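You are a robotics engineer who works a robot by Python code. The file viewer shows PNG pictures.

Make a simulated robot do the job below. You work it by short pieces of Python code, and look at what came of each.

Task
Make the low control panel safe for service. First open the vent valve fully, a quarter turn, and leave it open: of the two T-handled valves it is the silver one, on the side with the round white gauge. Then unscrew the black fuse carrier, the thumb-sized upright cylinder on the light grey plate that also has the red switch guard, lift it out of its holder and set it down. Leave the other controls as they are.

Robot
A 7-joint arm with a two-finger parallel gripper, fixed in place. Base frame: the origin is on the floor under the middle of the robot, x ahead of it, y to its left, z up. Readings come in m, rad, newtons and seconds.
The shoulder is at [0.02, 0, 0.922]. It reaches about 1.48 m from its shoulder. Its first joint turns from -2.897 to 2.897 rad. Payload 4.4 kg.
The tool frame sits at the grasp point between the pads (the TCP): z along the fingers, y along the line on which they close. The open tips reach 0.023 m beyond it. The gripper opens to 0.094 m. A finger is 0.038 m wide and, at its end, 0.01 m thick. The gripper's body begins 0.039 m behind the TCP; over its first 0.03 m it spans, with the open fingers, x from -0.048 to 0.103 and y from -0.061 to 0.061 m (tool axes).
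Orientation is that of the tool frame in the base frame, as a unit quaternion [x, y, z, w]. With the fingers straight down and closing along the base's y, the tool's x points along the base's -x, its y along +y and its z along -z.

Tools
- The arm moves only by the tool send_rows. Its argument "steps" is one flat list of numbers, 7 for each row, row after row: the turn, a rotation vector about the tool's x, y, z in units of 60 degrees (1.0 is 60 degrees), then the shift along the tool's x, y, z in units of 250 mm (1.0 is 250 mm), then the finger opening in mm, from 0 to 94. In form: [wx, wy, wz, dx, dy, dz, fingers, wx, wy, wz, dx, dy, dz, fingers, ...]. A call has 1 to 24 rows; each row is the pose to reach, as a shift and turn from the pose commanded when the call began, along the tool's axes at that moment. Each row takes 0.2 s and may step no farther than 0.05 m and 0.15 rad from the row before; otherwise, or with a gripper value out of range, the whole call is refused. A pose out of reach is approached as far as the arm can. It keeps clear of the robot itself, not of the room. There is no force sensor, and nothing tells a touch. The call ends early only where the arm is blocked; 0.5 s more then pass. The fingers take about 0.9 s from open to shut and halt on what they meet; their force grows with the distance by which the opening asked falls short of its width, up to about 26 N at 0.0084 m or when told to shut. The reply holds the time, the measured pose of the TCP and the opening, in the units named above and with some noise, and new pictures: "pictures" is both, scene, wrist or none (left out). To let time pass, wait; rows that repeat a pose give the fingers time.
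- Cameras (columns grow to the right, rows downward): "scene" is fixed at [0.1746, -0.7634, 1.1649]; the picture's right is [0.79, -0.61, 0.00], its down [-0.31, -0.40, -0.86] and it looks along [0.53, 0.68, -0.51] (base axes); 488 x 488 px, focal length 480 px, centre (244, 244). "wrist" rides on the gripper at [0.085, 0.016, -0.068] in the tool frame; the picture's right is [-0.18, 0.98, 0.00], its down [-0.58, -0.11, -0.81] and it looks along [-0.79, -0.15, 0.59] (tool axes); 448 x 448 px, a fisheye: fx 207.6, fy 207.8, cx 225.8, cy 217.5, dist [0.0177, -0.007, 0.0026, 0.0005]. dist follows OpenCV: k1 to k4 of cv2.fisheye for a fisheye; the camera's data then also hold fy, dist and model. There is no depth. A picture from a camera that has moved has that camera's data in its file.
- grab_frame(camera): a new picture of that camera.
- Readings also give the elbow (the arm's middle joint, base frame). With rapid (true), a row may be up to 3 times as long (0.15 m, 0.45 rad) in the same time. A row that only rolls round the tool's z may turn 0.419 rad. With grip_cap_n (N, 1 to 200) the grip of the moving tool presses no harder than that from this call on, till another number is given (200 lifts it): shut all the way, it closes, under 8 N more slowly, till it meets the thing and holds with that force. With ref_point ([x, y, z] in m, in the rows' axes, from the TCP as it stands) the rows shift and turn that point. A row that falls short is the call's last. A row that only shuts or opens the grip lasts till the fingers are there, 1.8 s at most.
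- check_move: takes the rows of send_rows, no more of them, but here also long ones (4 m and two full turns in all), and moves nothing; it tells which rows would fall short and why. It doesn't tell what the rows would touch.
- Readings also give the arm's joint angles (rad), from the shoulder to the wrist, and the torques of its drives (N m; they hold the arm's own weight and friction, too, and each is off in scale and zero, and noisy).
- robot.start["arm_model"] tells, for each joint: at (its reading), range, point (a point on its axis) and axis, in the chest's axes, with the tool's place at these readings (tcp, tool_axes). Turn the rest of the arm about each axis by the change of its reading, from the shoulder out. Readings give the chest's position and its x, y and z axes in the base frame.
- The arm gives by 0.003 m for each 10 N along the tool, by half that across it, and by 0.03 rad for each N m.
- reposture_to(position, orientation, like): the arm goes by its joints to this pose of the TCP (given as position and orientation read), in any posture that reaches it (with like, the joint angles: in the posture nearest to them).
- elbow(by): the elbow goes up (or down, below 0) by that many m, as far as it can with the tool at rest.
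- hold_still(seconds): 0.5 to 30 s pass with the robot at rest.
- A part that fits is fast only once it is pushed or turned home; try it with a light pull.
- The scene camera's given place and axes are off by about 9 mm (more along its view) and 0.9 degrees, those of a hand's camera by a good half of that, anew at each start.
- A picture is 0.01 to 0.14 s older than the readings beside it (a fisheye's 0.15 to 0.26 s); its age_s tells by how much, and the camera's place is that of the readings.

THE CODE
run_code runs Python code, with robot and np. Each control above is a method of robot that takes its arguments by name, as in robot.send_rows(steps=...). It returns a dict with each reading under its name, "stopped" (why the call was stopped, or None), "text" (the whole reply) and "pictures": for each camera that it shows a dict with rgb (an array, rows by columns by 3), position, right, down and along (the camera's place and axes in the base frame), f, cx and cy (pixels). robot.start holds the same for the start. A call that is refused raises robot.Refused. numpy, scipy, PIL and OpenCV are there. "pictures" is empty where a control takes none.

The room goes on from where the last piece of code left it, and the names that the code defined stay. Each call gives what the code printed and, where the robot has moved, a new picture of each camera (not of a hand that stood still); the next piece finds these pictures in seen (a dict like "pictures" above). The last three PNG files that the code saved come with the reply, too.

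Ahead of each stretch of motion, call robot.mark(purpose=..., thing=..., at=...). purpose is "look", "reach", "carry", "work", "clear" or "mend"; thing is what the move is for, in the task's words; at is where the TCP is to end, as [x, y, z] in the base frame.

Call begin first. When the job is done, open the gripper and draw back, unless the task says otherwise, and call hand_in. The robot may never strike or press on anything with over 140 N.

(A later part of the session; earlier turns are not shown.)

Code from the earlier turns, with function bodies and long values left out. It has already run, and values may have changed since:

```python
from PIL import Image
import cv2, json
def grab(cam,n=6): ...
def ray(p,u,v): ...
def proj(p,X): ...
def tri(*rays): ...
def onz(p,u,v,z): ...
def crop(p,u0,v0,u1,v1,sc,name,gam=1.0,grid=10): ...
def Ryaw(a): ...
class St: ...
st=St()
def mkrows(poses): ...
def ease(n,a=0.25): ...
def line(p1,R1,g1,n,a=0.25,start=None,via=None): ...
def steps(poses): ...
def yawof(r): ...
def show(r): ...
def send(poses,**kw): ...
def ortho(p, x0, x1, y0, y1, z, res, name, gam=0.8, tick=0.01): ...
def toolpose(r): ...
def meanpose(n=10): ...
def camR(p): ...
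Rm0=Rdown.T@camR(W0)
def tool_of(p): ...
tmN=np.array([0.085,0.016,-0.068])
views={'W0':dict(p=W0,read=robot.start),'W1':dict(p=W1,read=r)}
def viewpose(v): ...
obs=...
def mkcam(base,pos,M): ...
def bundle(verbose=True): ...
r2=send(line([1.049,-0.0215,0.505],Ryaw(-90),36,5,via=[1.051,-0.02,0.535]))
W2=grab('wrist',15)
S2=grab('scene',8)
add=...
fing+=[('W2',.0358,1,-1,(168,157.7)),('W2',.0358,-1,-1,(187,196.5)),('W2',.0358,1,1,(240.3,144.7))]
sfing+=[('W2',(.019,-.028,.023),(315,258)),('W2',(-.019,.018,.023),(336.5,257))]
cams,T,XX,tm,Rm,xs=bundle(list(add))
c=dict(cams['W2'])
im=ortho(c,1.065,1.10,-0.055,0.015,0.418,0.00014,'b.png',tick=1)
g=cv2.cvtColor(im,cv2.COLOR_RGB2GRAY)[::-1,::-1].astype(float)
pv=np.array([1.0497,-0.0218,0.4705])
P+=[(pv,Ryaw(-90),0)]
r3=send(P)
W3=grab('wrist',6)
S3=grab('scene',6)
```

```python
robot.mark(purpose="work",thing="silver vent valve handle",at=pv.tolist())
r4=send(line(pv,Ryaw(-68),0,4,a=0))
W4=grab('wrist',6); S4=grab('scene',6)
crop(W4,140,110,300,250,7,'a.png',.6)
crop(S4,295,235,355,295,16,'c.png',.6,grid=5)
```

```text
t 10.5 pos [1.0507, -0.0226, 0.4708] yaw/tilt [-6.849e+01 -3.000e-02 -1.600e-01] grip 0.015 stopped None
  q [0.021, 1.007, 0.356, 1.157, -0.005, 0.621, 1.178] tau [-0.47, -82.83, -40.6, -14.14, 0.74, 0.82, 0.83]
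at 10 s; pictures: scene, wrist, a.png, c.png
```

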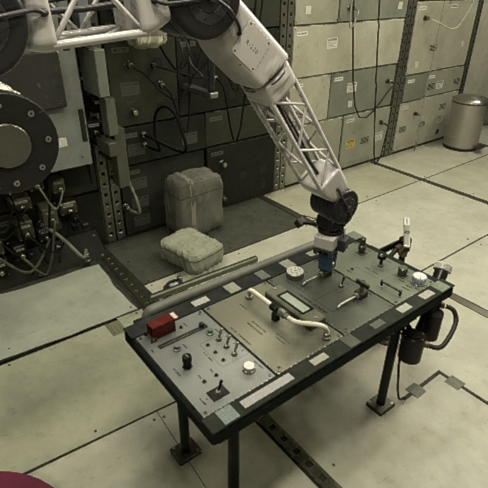

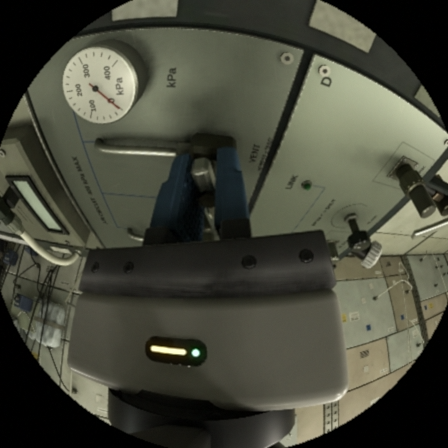

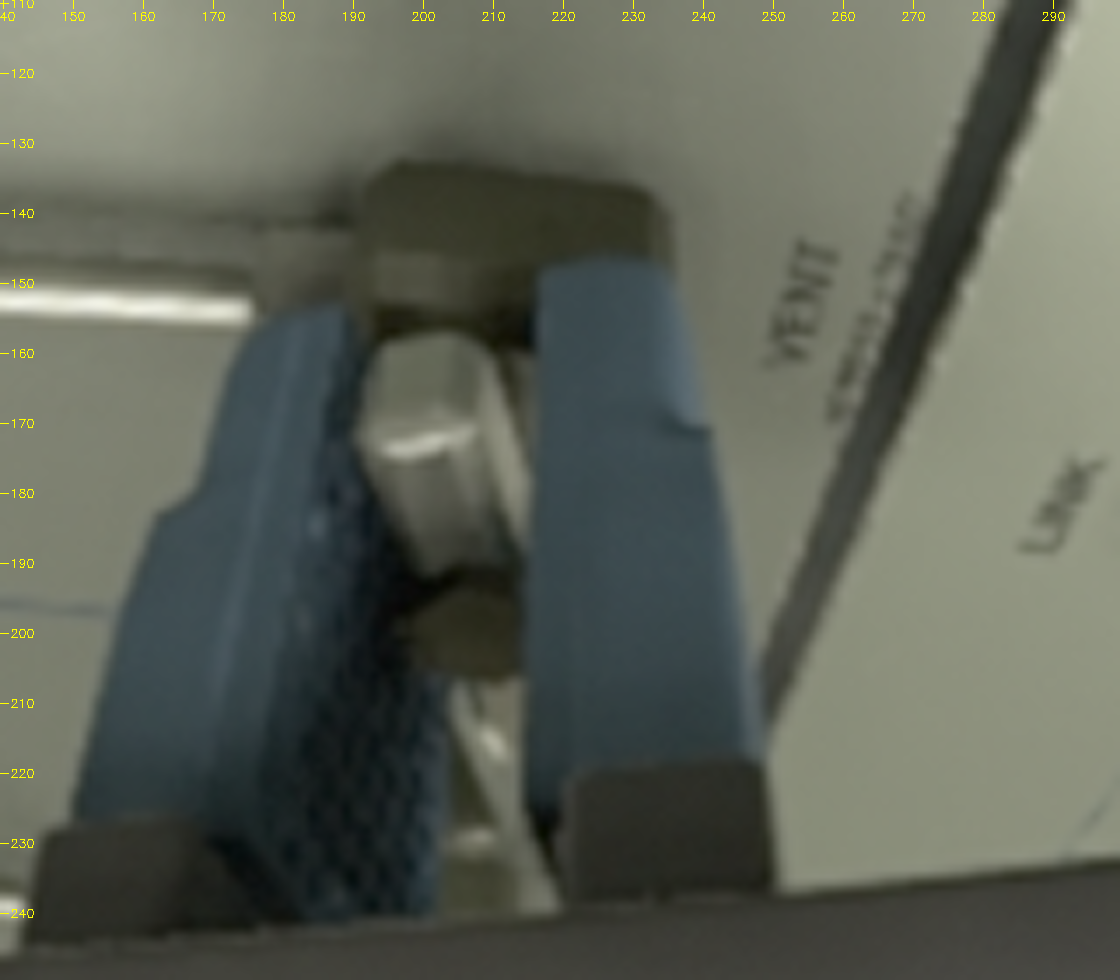

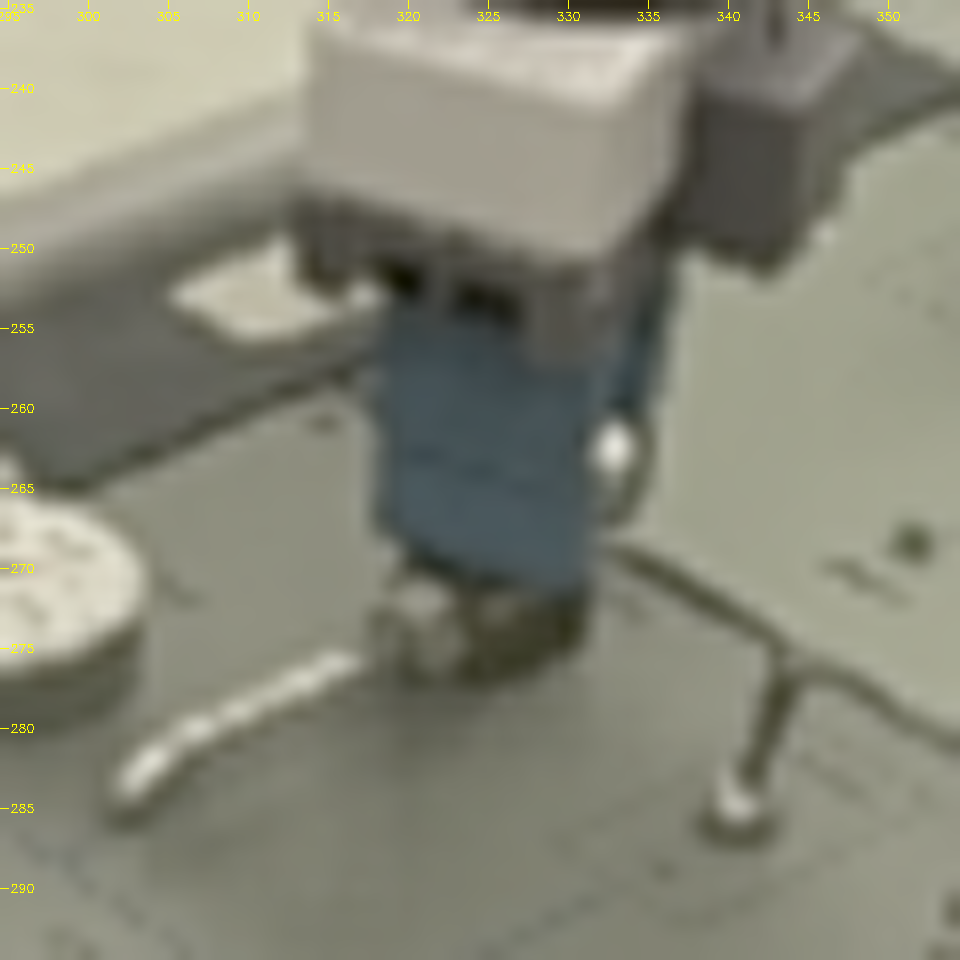

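```python
P=[(pv,Ryaw(a),0) for a in(-61,-53,-45,-37,-29,-21,-14,-8,-3,0.5,2.5)]
r5=send(P)
W5=grab('wrist',6); S5=grab('scene',6)
crop(W5,140,110,300,250,7,'a.png',.6)
crop(S5,295,235,355,295,16,'c.png',.6,grid=5)
```

```text
t 12.9 pos [1.0498, -0.0223, 0.4707] yaw/tilt [ 1.83 -0.12 -0.11] grip 0.015 stopped None
  q [0.021, 1.023, 0.319, 1.182, 0.002, 0.616, -0.056] tau [-0.23, -83.74, -41.07, -14.25, 0.86, 1.06, 0.77]
at 13 s; pictures: scene, wrist, a.png, c.png
```

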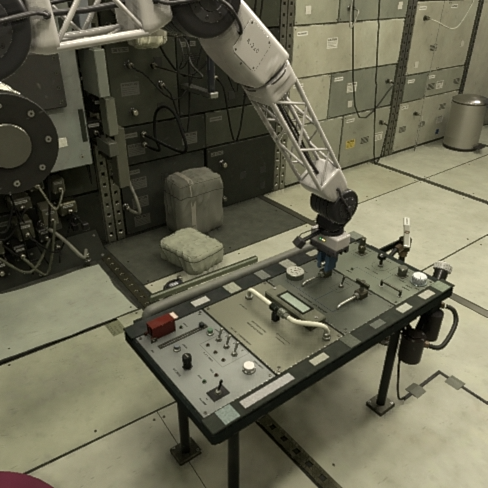

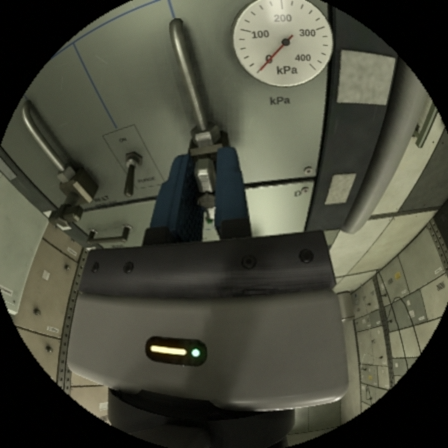

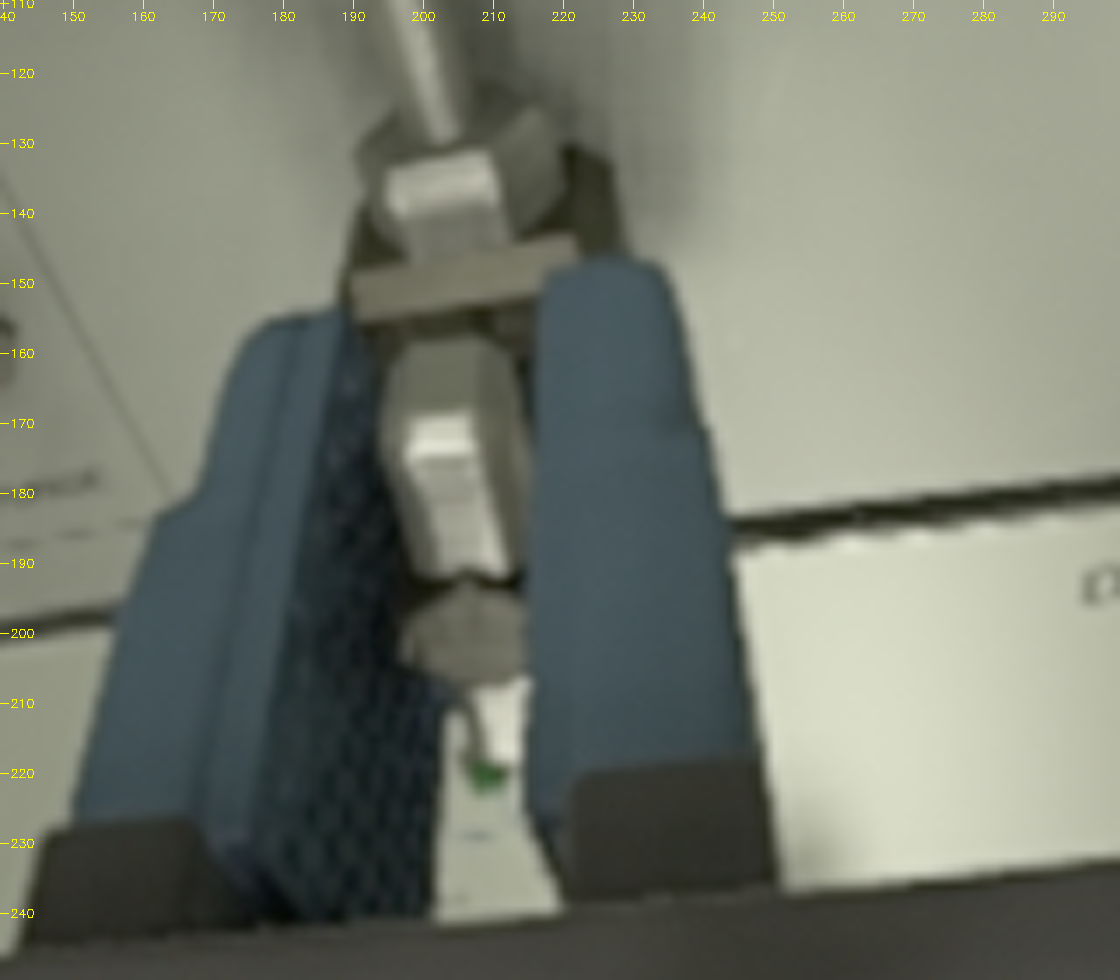

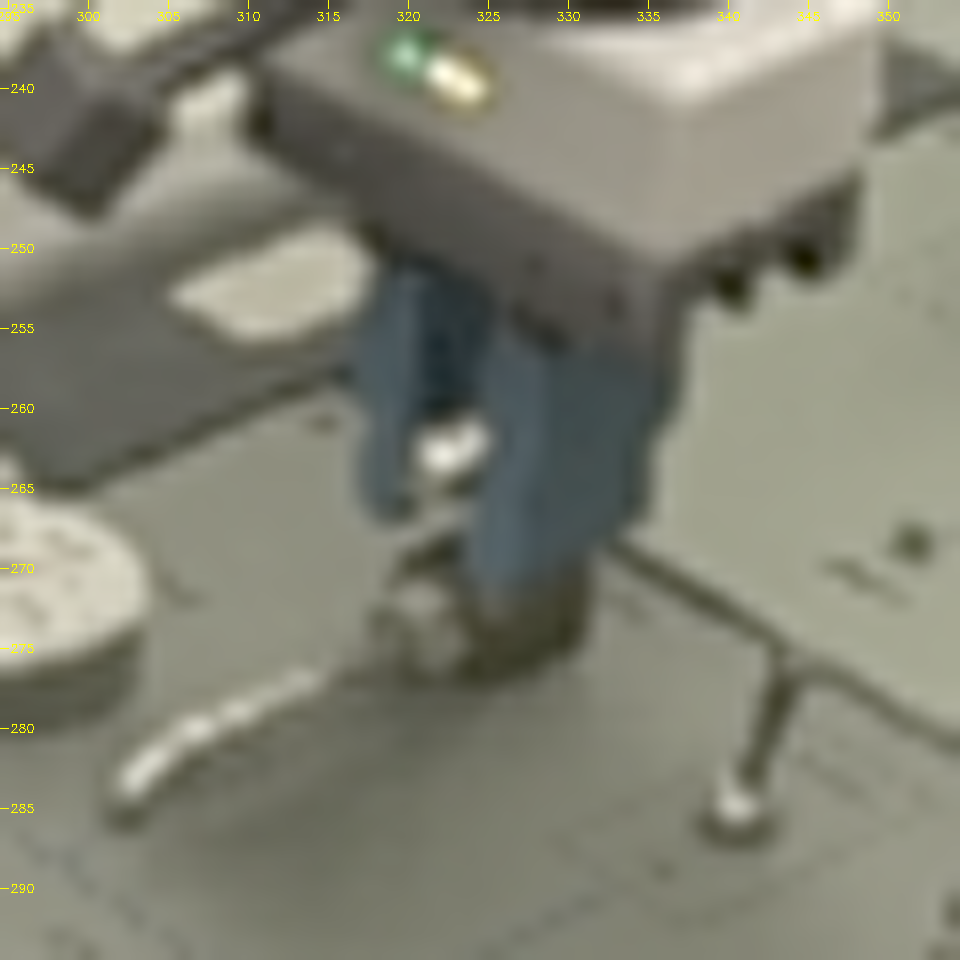

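```python
def wcam(W,read=None):
    v=dict(p=W,read=read)
    if read is None:
        Rt=camR(W)@Rm0.T; pt=W['position']-Rt@tmN
    else: pt,Rt=viewpose(v)
    return mkcam(W,pt+Rt@tm,Rt@Rm)
c3=wcam(W3,r3); c5=wcam(W5,r5); c4=wcam(W4,r4)
a=ortho(c3,1.03,1.07,-0.045,0.015,0.467,0.00008,'a.png',gam=.6,tick=.005)
b=ortho(c5,1.005,1.075,-0.045,0.0,0.467,0.00008,'b.png',gam=.7,tick=.005)
ortho(c5,0.93,1.12,-0.17,0.08,0.4188,0.00025,'c.png',tick=.02)
```

```text
at 13 s; pictures: a.png, b.png, c.png
```

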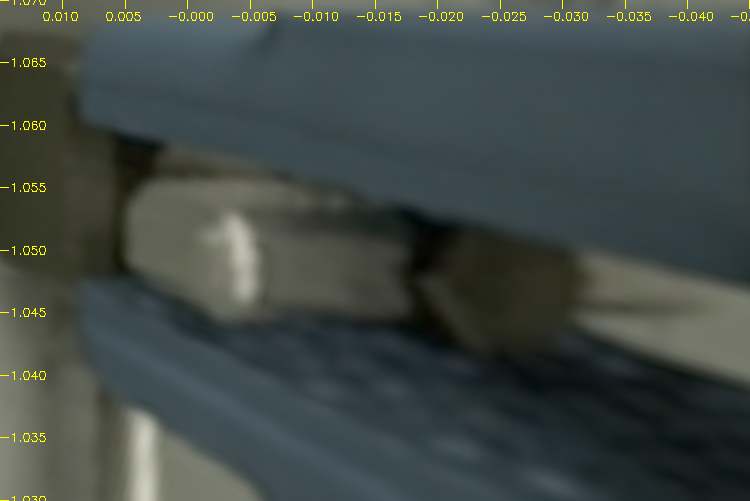

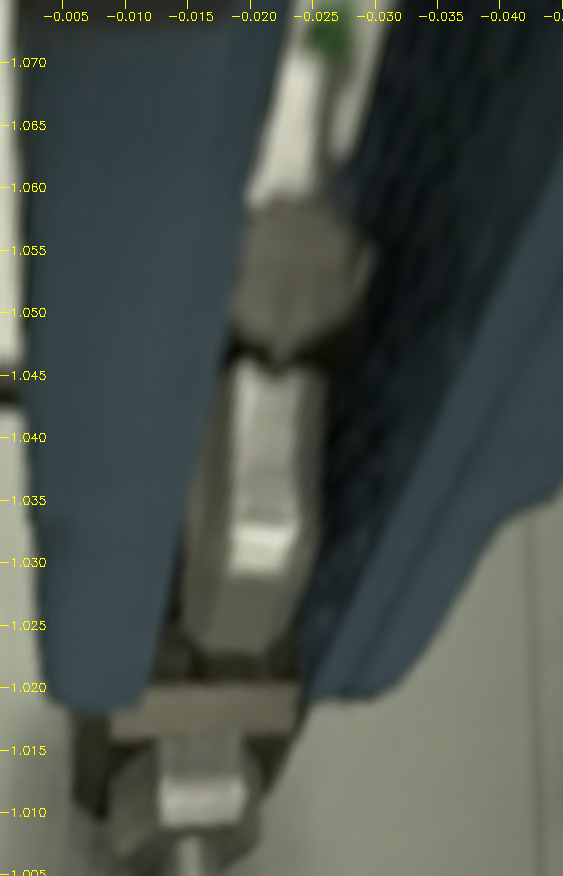

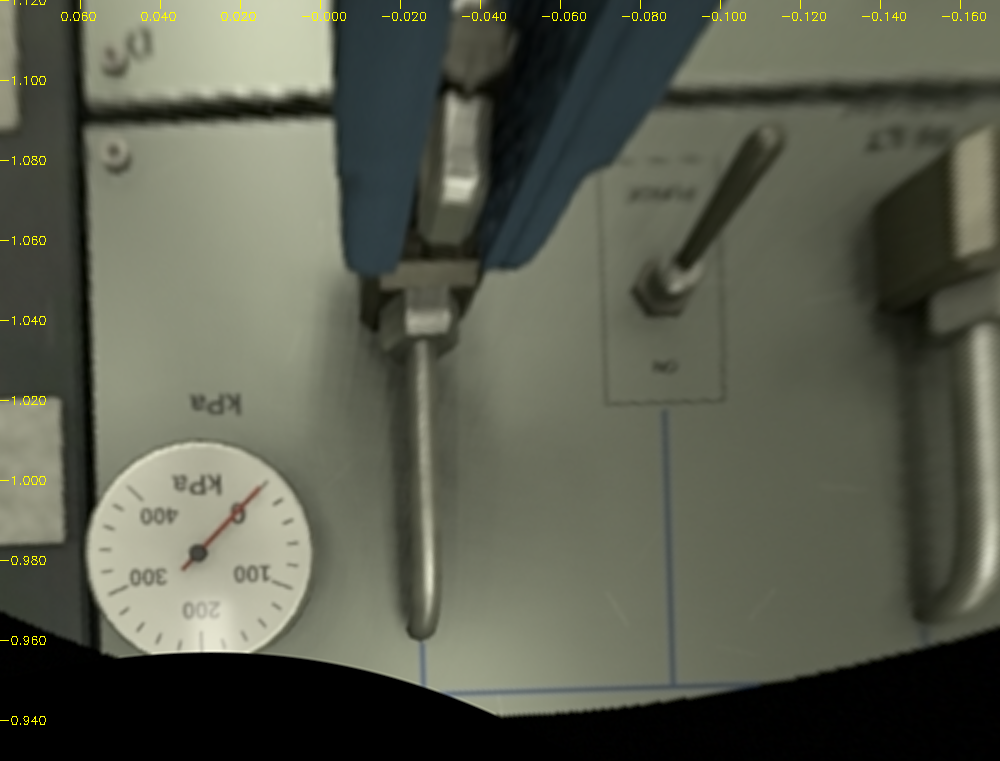

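```python
robot.mark(purpose="work",thing="silver vent valve handle",at=pv.tolist())
r6=send([(pv,Ryaw(a),0) for a in(5,6.2,6.5)])
W6=grab('wrist',8); c6=wcam(W6,r6)
crop(W6,140,110,300,250,7,'a.png',.6)
b=ortho(c6,1.005,1.075,-0.045,0.0,0.467,0.00008,'b.png',gam=.7,tick=.005)
ortho(c6,0.93,1.12,-0.17,0.08,0.4188,0.00025,'c.png',tick=.02)
```

```text
t 13.7 pos [1.0497, -0.0223, 0.4707] yaw/tilt [ 6.19 -0.01 -0.11] grip 0.015 stopped None
  q [0.021, 1.023, 0.319, 1.182, 0.0, 0.616, -0.127] tau [-0.67, -84.57, -41.16, -14.49, 0.68, 0.88, 0.71]
at 14 s; pictures: scene, wrist, a.png, b.png, c.png
```

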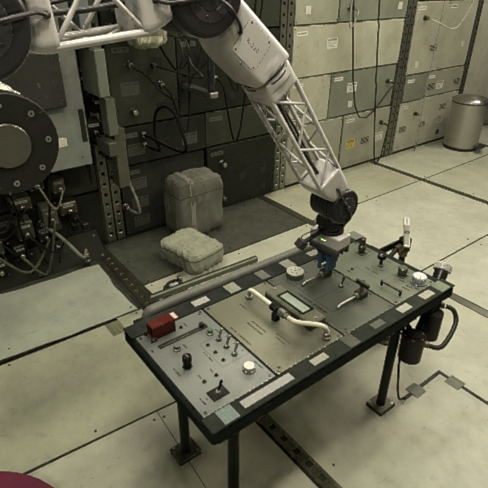

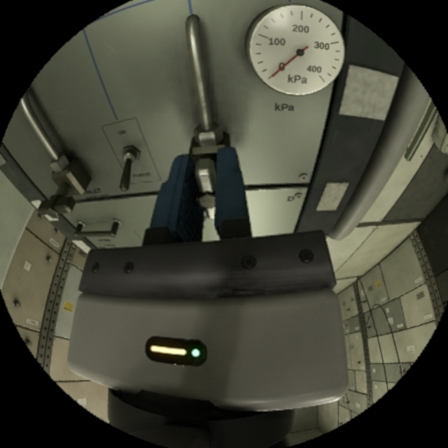

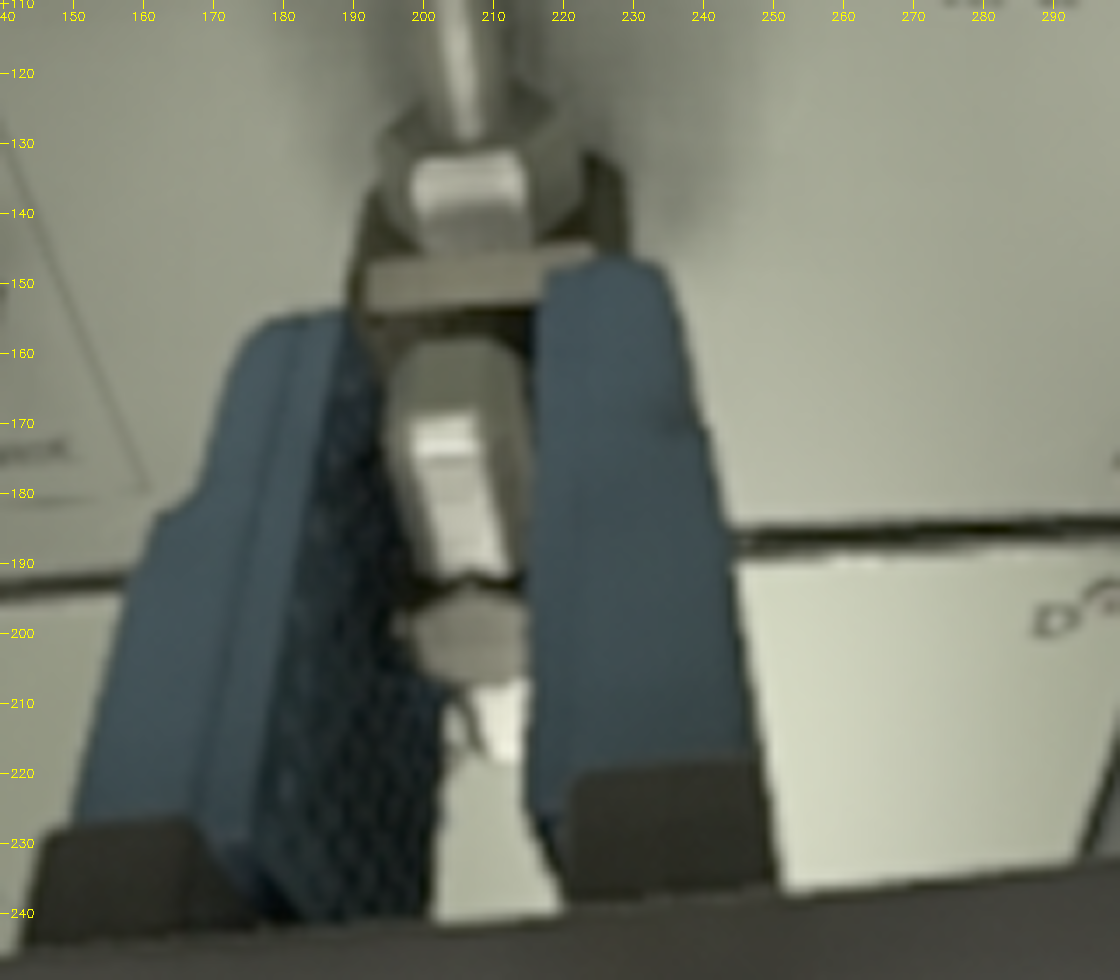

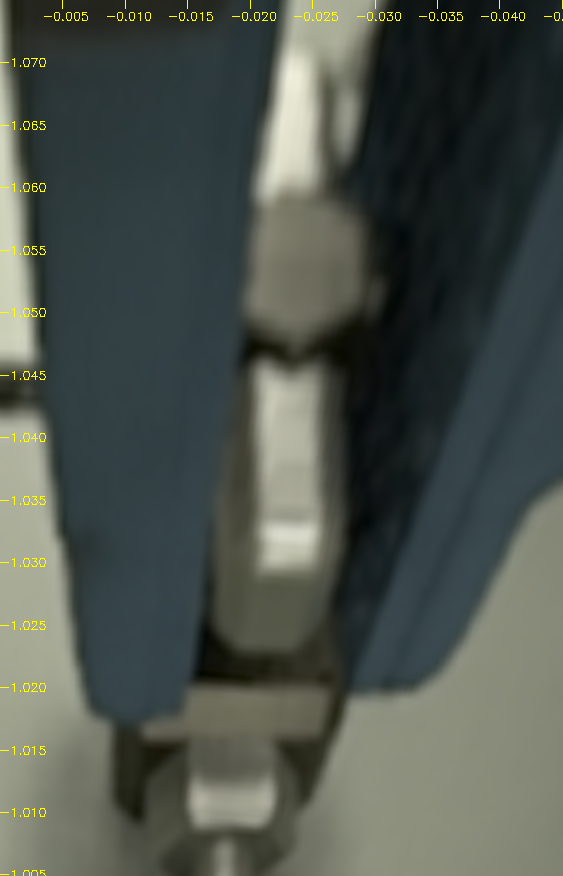

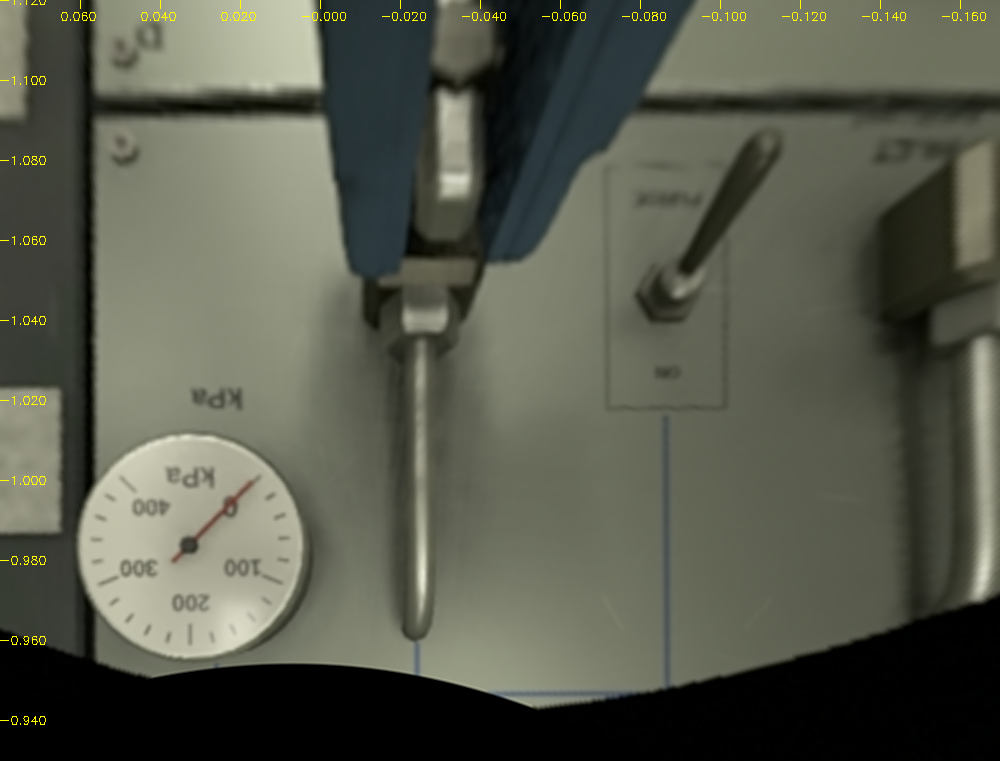

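```python
robot.mark(purpose="clear",thing="silver vent valve handle",at=[1.04,-0.023,0.535])
P=[(pv,Ryaw(6.5),40)]
P+=line([1.04,-0.023,0.535],Ryaw(0),40,5,start=(pv,Ryaw(6.5),40),via=[pv[0],pv[1],0.525])
r7=send(P)
W7=grab('wrist',8); c7=wcam(W7,r7); S7=grab('scene',12)
b=ortho(c7,1.0,1.10,-0.06,0.02,0.467,0.0001,'a.png',gam=.7,tick=.01)
crop(S7,295,235,385,315,12,'b.png',.7)
crop(S7,165,340,210,385,22,'c.png',.55,grid=5)
cs=mkcam(S7,cams['S']['position'],camR(cams['S']))
print(onz(cs,186.5,365.5,0.4189))
```

```text
t 15.7 pos [1.0404, -0.0218, 0.5359] yaw/tilt [-0.11 -0.23  0.11] grip 0.04 stopped None
  q [0.023, 0.93, 0.325, 1.244, 0.003, 0.639, -0.023] tau [2.09, -80.94, -41.96, -16.97, 0.61, 0.27, 0.76]
[ 0.55461675 -0.08892639  0.4189    ]
at 16 s; pictures: scene, wrist, a.png, b.png, c.png
```

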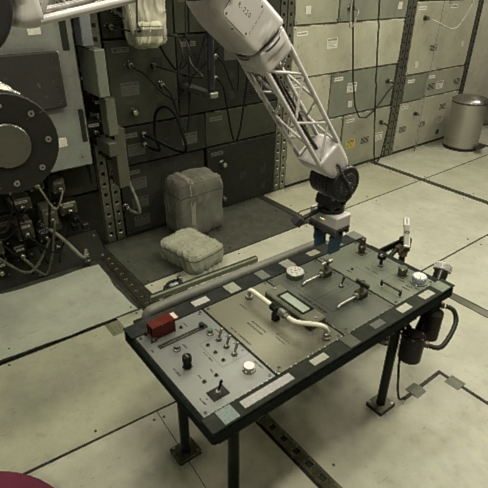

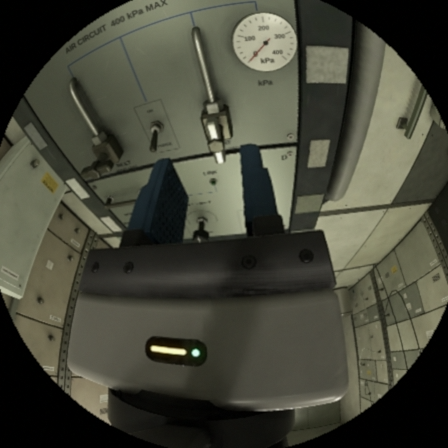

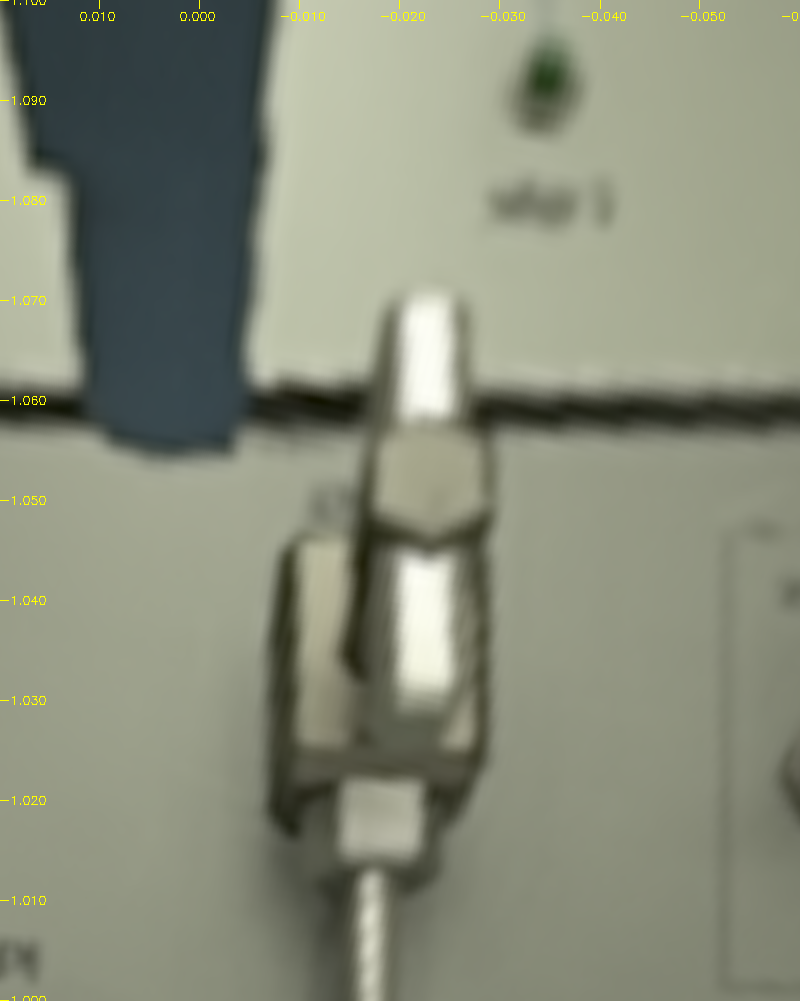

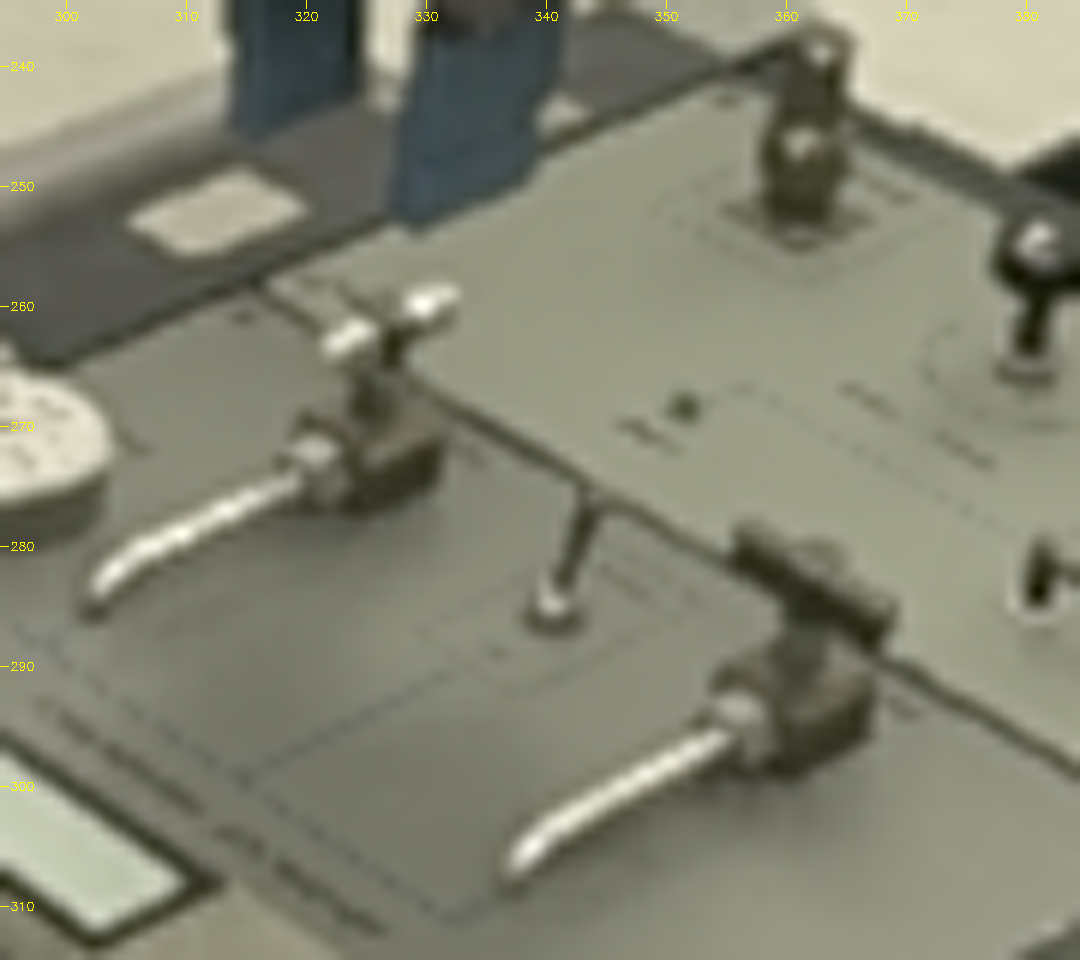

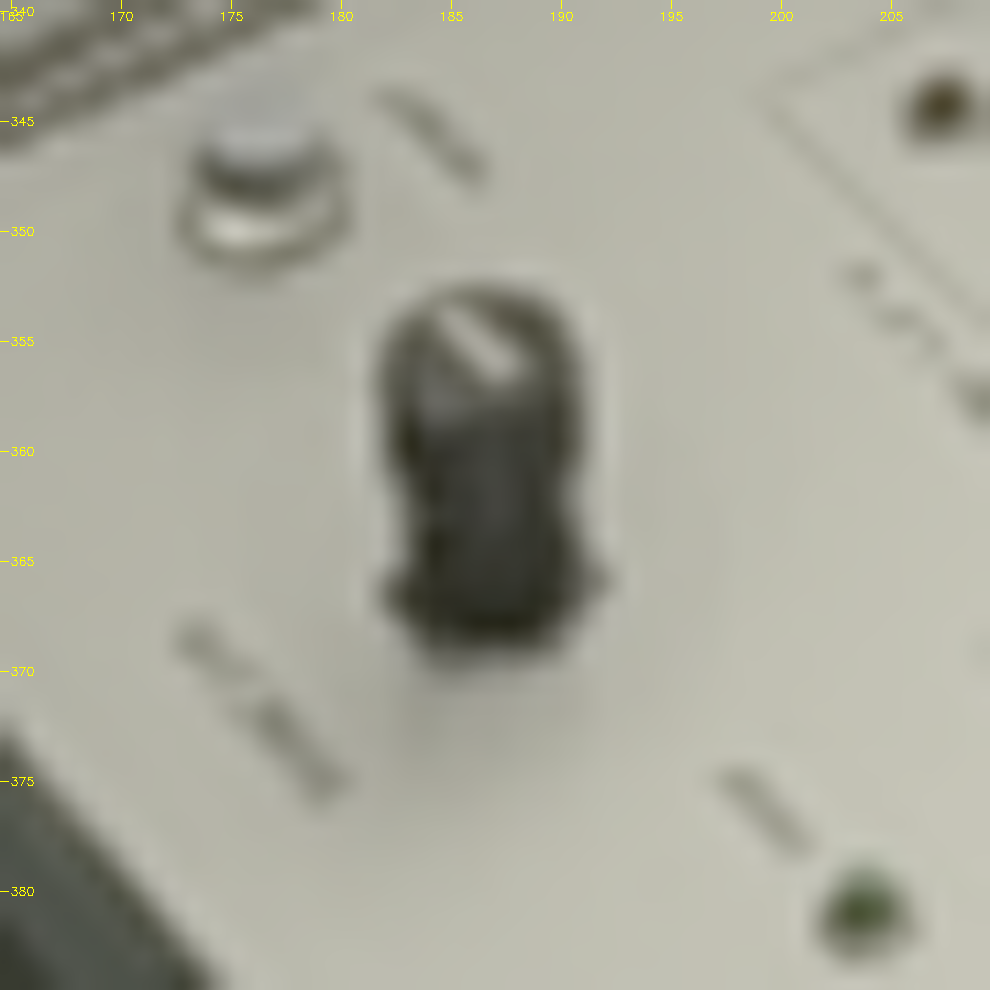

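```python
o,d=ray(cs,186.2,355.5); 
t=np.dot(np.array([0.5546,-0.0889])-o[:2],d[:2])/np.dot(d[:2],d[:2]); print('top',o+t*d)
for nm,uv,y in(('hose',(276,305),-0.08),): print(tri(ray(cs,281,311),ray(cams['W0'],411,110)))
def yline(p1,a0,a1,g,n,via=None,a=.25,p0=None):
    p0=st.p if p0 is None else np.array(p0); p1=np.array(p1,float); out=[]
    for s in ease(n,a):
        p=p0+(p1-p0)*s if via is None else ((1-s)**3*p0+3*s*(1-s)**2*np.array(via[0])+3*s*s*(1-s)*np.array(via[1])+s**3*p1)
        out.append((p,Ryaw(a0+(a1-a0)*s),g))
    return out
P=yline([0.5546,-0.0889,0.505],0,-165,40,24,via=[[0.95,-0.035,0.62],[0.57,-0.087,0.63]],a=.15)
print(steps(P)); print(robot.check_move(steps=mkrows(P))['text'])
print(np.array([p[0] for p in P]).round(3))
```

```text
top [ 0.5552095  -0.08924468  0.4474065 ]
(array([ 0.81512169, -0.09967135,  0.44760873]), [0.0025587393461430387, 0.0025587393461430027])
(np.float64(0.030907056657784836), 0.13457631893282015)
every row is in reach
[[ 1.036 -0.024  0.538]
 [ 1.028 -0.025  0.545]
 [ 1.013 -0.027  0.554]
 [ 0.993 -0.029  0.563]
 [ 0.971 -0.032  0.572]
 [ 0.946 -0.036  0.58 ]
 [ 0.919 -0.039  0.586]
 [ 0.89  -0.043  0.591]
 [ 0.861 -0.047  0.595]
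 [ 0.83  -0.051  0.597]
 [ 0.8   -0.056  0.599]
 [ 0.769 -0.06   0.599]
 [ 0.739 -0.064  0.597]
 [ 0.71  -0.068  0.595]
 [ 0.682 -0.072  0.59 ]
 [ 0.656 -0.075  0.585]
 [ 0.632 -0.078  0.577]
 [ 0.611 -0.081  0.568]
 [ 0.592 -0.084  0.558]
 [ 0.577 -0.086  0.546]
 [ 0.565 -0.088  0.532]
 [ 0.558 -0.088  0.519]
 [ 0.555 -0.089  0.51 ]
 [ 0.555 -0.089  0.505]]
at 16 s; pictures: scene, wrist
```

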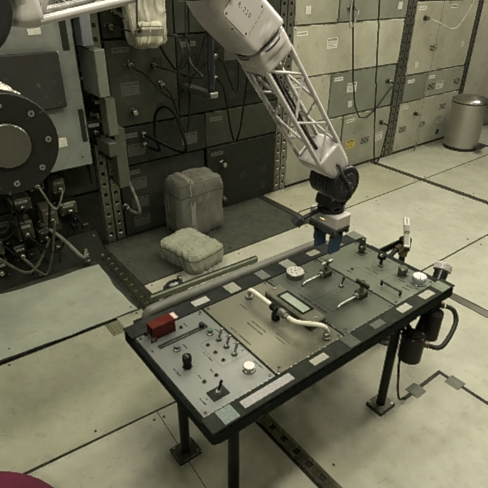

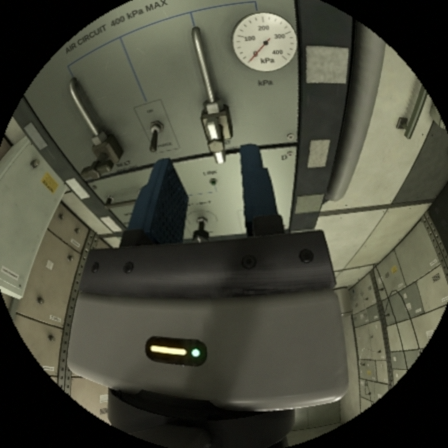

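```python
robot.mark(purpose="reach",thing="black fuse carrier",at=[0.555,-0.089,0.50])
P=yline([0.555,-0.089,0.50],0,-165,40,24,via=[[0.93,-0.037,0.585],[0.57,-0.087,0.60]],a=.15)
r8=send(P)
W8=grab('wrist',12); c8=wcam(W8,r8); S8=grab('scene',8)
crop(W8,150,90,290,220,8,'a.png',.55)
crop(W8,20,0,448,260,3,'b.png',.8,grid=20)
crop(S8,135,290,275,425,8,'c.png',.7)
```

```text
t 21.0 pos [0.5548, -0.0888, 0.501] yaw/tilt [-1.6494e+02 -2.0000e-02 -1.1000e-01] grip 0.04 stopped None
  q [0.164, 0.518, 0.654, 1.976, 0.246, -0.007, 2.47] tau [1.4, -51.17, -27.7, -1.2, 0.61, 0.12, 0.68]
at 21 s; pictures: scene, wrist, a.png, b.png, c.png
```

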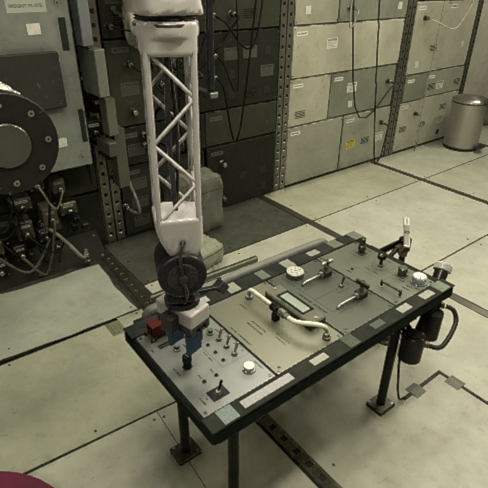

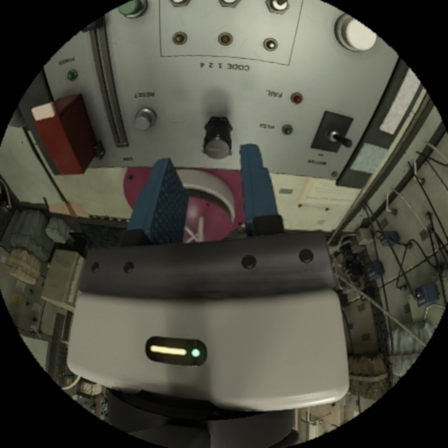

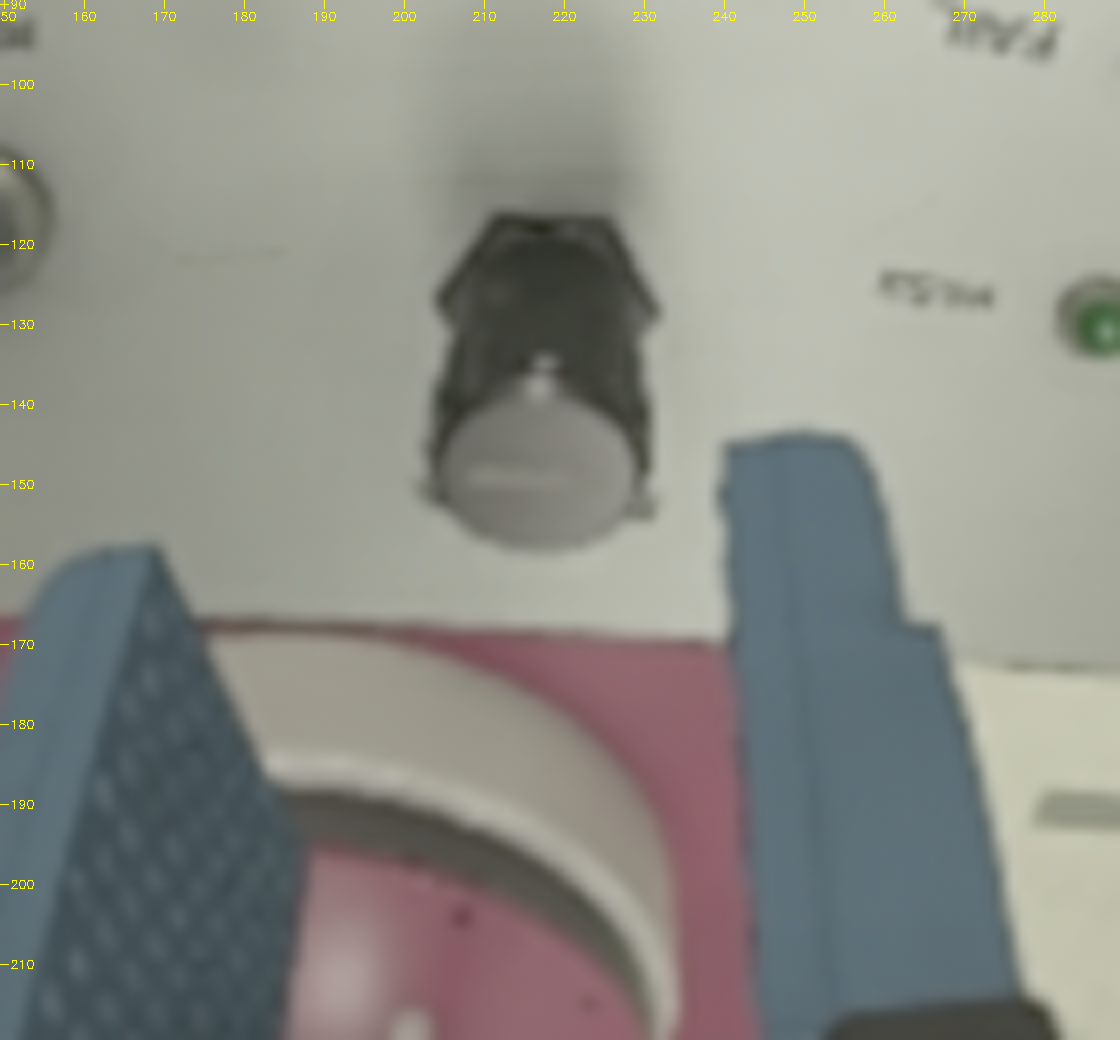

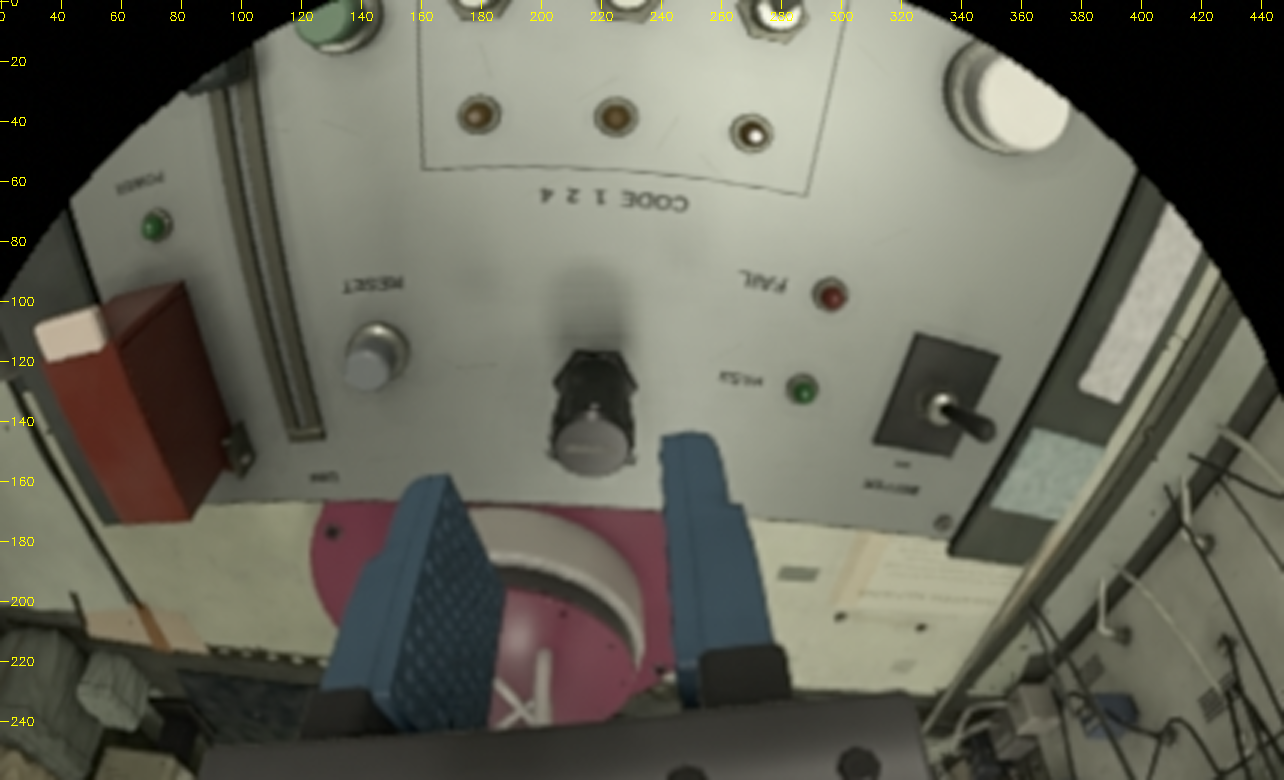

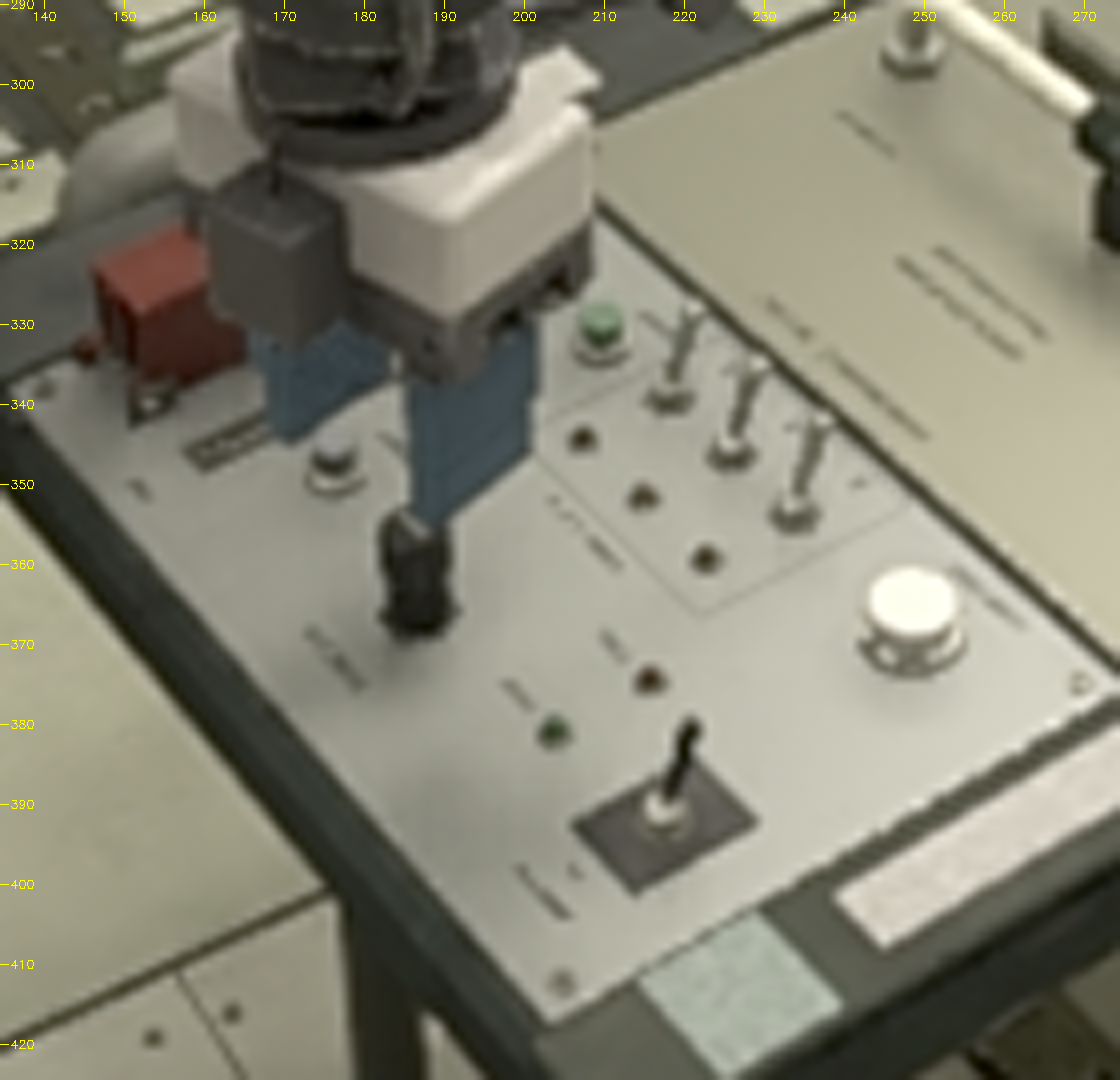

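```python
views['W8']=dict(p=W8,read=r8)
new={'l1':(None,(207.2,344.2),(179.3,38.3)),'l2':(None,(215,351.6),(224.7,38.7)),'l3':(None,(222.8,359.3),(270.3,44.3)),
'b1':('p',(199,344),(160.5,56)),'b2':('p',(222,366.2),(288.5,64.7)),'fail':(None,(215.7,374.4),(296.7,98.3)),'pass':(None,(203.7,381),(287.3,130)),
'dp2':('p',(229.3,392),(352.7,118.3)),'dp3':('p',(213.8,401.3),(337,152)),'dp4':('p',(205.7,392.5),(310.7,147)),'scw':(None,(204.7,412.3),(333.7,173.7)),
'pow':(None,(180.3,326.5),(71.3,75)),'ftop':(None,(186.3,355.6),(216.6,148.7)),'reset':(None,(176.2,345),(142,123)),'wbtn':(None,(248.5,364.7),(361,33.5))}
for k,(g,a,b) in new.items(): obs[k]=(g,{'S':a,'W8':b})
fing=[f for f in fing if f[0]!='W2']
fing=[(k,w+(0.0016 if k=='W1' else 0),sx,sy,uv) for k,w,sx,sy,uv in fing]
fing+=[('W8',.0416,1,-1,(168.8,157.6)),('W8',.0416,-1,-1,(188,196.5)),('W8',.0416,1,1,(239.8,144.8))]
sfing+=[('W8',(-.019,.030,.023),(187.3,355.5)),('W8',(.019,.030,.023),(201,346.3)),('W8',(-.019,-.020,.023),(170.5,345))]
# valve hub from the other side
views['W7']=dict(p=W7,read=r7)
crop(W7,170,90,260,180,10,'a.png',.7)
del views['W7']
cams,T,XX,tm,Rm,xs=bundle(list(new)+['hub'])
print(T['W8'][0])
c=dict(cams['W8']); c['rgb']=W8['rgb']
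ortho(c,0.525,0.585,-0.12,-0.06,XX['ftop'][2],0.00007,'b.png',gam=.6,tick=.005)
ortho(c,0.525,0.585,-0.12,-0.06,xs[12]+.001,0.00007,'c.png',gam=.6,tick=.005)
```

```text
cost 42.649263506419146 scene [ 0.0018  0.0009 -0.007  -0.0001 -0.0164  0.0023] wrist [-0.0011  0.0093 -0.0047  0.0038 -0.0118  0.0002] sd [0.0007 0.0004 0.0008 0.0023 0.0029 0.0023] planes [0.4194 0.4226 0.0182 0.023 ]
hub [ 1.0493 -0.0213  0.4696] [0.0006 0.0012 0.0013] {'S': [0.1, 0.0], 'W1': [-0.1, -0.4], 'W2': [0.0, 0.2]}
l1 [ 0.6267 -0.062   0.4209] [0.0008 0.0009 0.0019] {'S': [-0.0, -0.0], 'W8': [0.0, -0.0]}
l2 [ 0.6269 -0.0916  0.4203] [0.0008 0.0007 0.0017] {'S': [-0.3, -0.0], 'W8': [0.0, -0.1]}
l3 [ 0.6268 -0.1218  0.4202] [0.0008 0.0008 0.0015] {'S': [-0.2, 0.0], 'W8': [0.0, -0.0]}
b1 [ 0.614  -0.0483  0.4193] [0.0008 0.0008 0.001 ] {'S': [0.2, -0.3], 'W8': [0.0, 0.1]}
b2 [ 0.6141 -0.1373  0.4194] [0.0008 0.0008 0.001 ] {'S': [0.0, -0.0], 'W8': [-0.0, 0.0]}
fail [ 0.589  -0.1496  0.4203] [0.0009 0.0008 0.0013] {'S': [-0.0, -0.0], 'W8': [0.0, -0.0]}
pass [ 0.5589 -0.1497  0.4199] [0.001  0.0008 0.0013] {'S': [-0.0, -0.0], 'W8': [0.0, -0.0]}
dp2 [ 0.5835 -0.2058  0.4195] [0.0009 0.001  0.001 ] {'S': [0.1, 0.2], 'W8': [-0.1, -0.0]}
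dp3 [ 0.5448 -0.2064  0.4195] [0.001 0.001 0.001] {'S': [-0.0, 0.2], 'W8': [-0.0, -0.1]}
dp4 [ 0.5449 -0.1771  0.4194] [0.001  0.0009 0.001 ] {'S': [-0.2, -0.0], 'W8': [0.1, -0.1]}
scw [ 0.5161 -0.217   0.4187] [0.0011 0.001  0.0012] {'S': [-0.1, -0.0], 'W8': [0.0, -0.0]}
pow [0.611  0.0284 0.42  ] [0.0009 0.0019 0.0022] {'S': [0.0, 0.1], 'W8': [-0.0, 0.0]}
ftop [ 0.5538 -0.0915  0.4497] [0.0011 0.0007 0.0013] {'S': [-0.4, -0.2], 'W8': [0.1, -0.1]}
reset [ 0.5643 -0.0319  0.4307] [0.001  0.001  0.0015] {'S': [-0.1, -0.1], 'W8': [0.0, -0.0]}
wbtn [ 0.654  -0.1776  0.4313] [0.0008 0.0009 0.0013] {'S': [-0.1, 0.1], 'W8': [0.0, -0.0]}
W1 1 -1 [-0.1 -0.4]; W1 -1 -1 [0.8 1. ]; W1 1 1 [-0.7  0.8]; W0 1 -1 [ 1.  -0.3]; W0 -1 -1 [ 0.4 -0.2]; W0 1 1 [-1.1  0.3]; W0 -1 1 [-0.6 -0.7]; W8 1 -1 [ 0.3 -0.4]; W8 -1 -1 [0.2 0.6]; W8 1 1 [0.2 0.2]; 
[ 0.55417339 -0.08854868  0.50039866]
at 21 s; pictures: a.png, b.png, c.png
```

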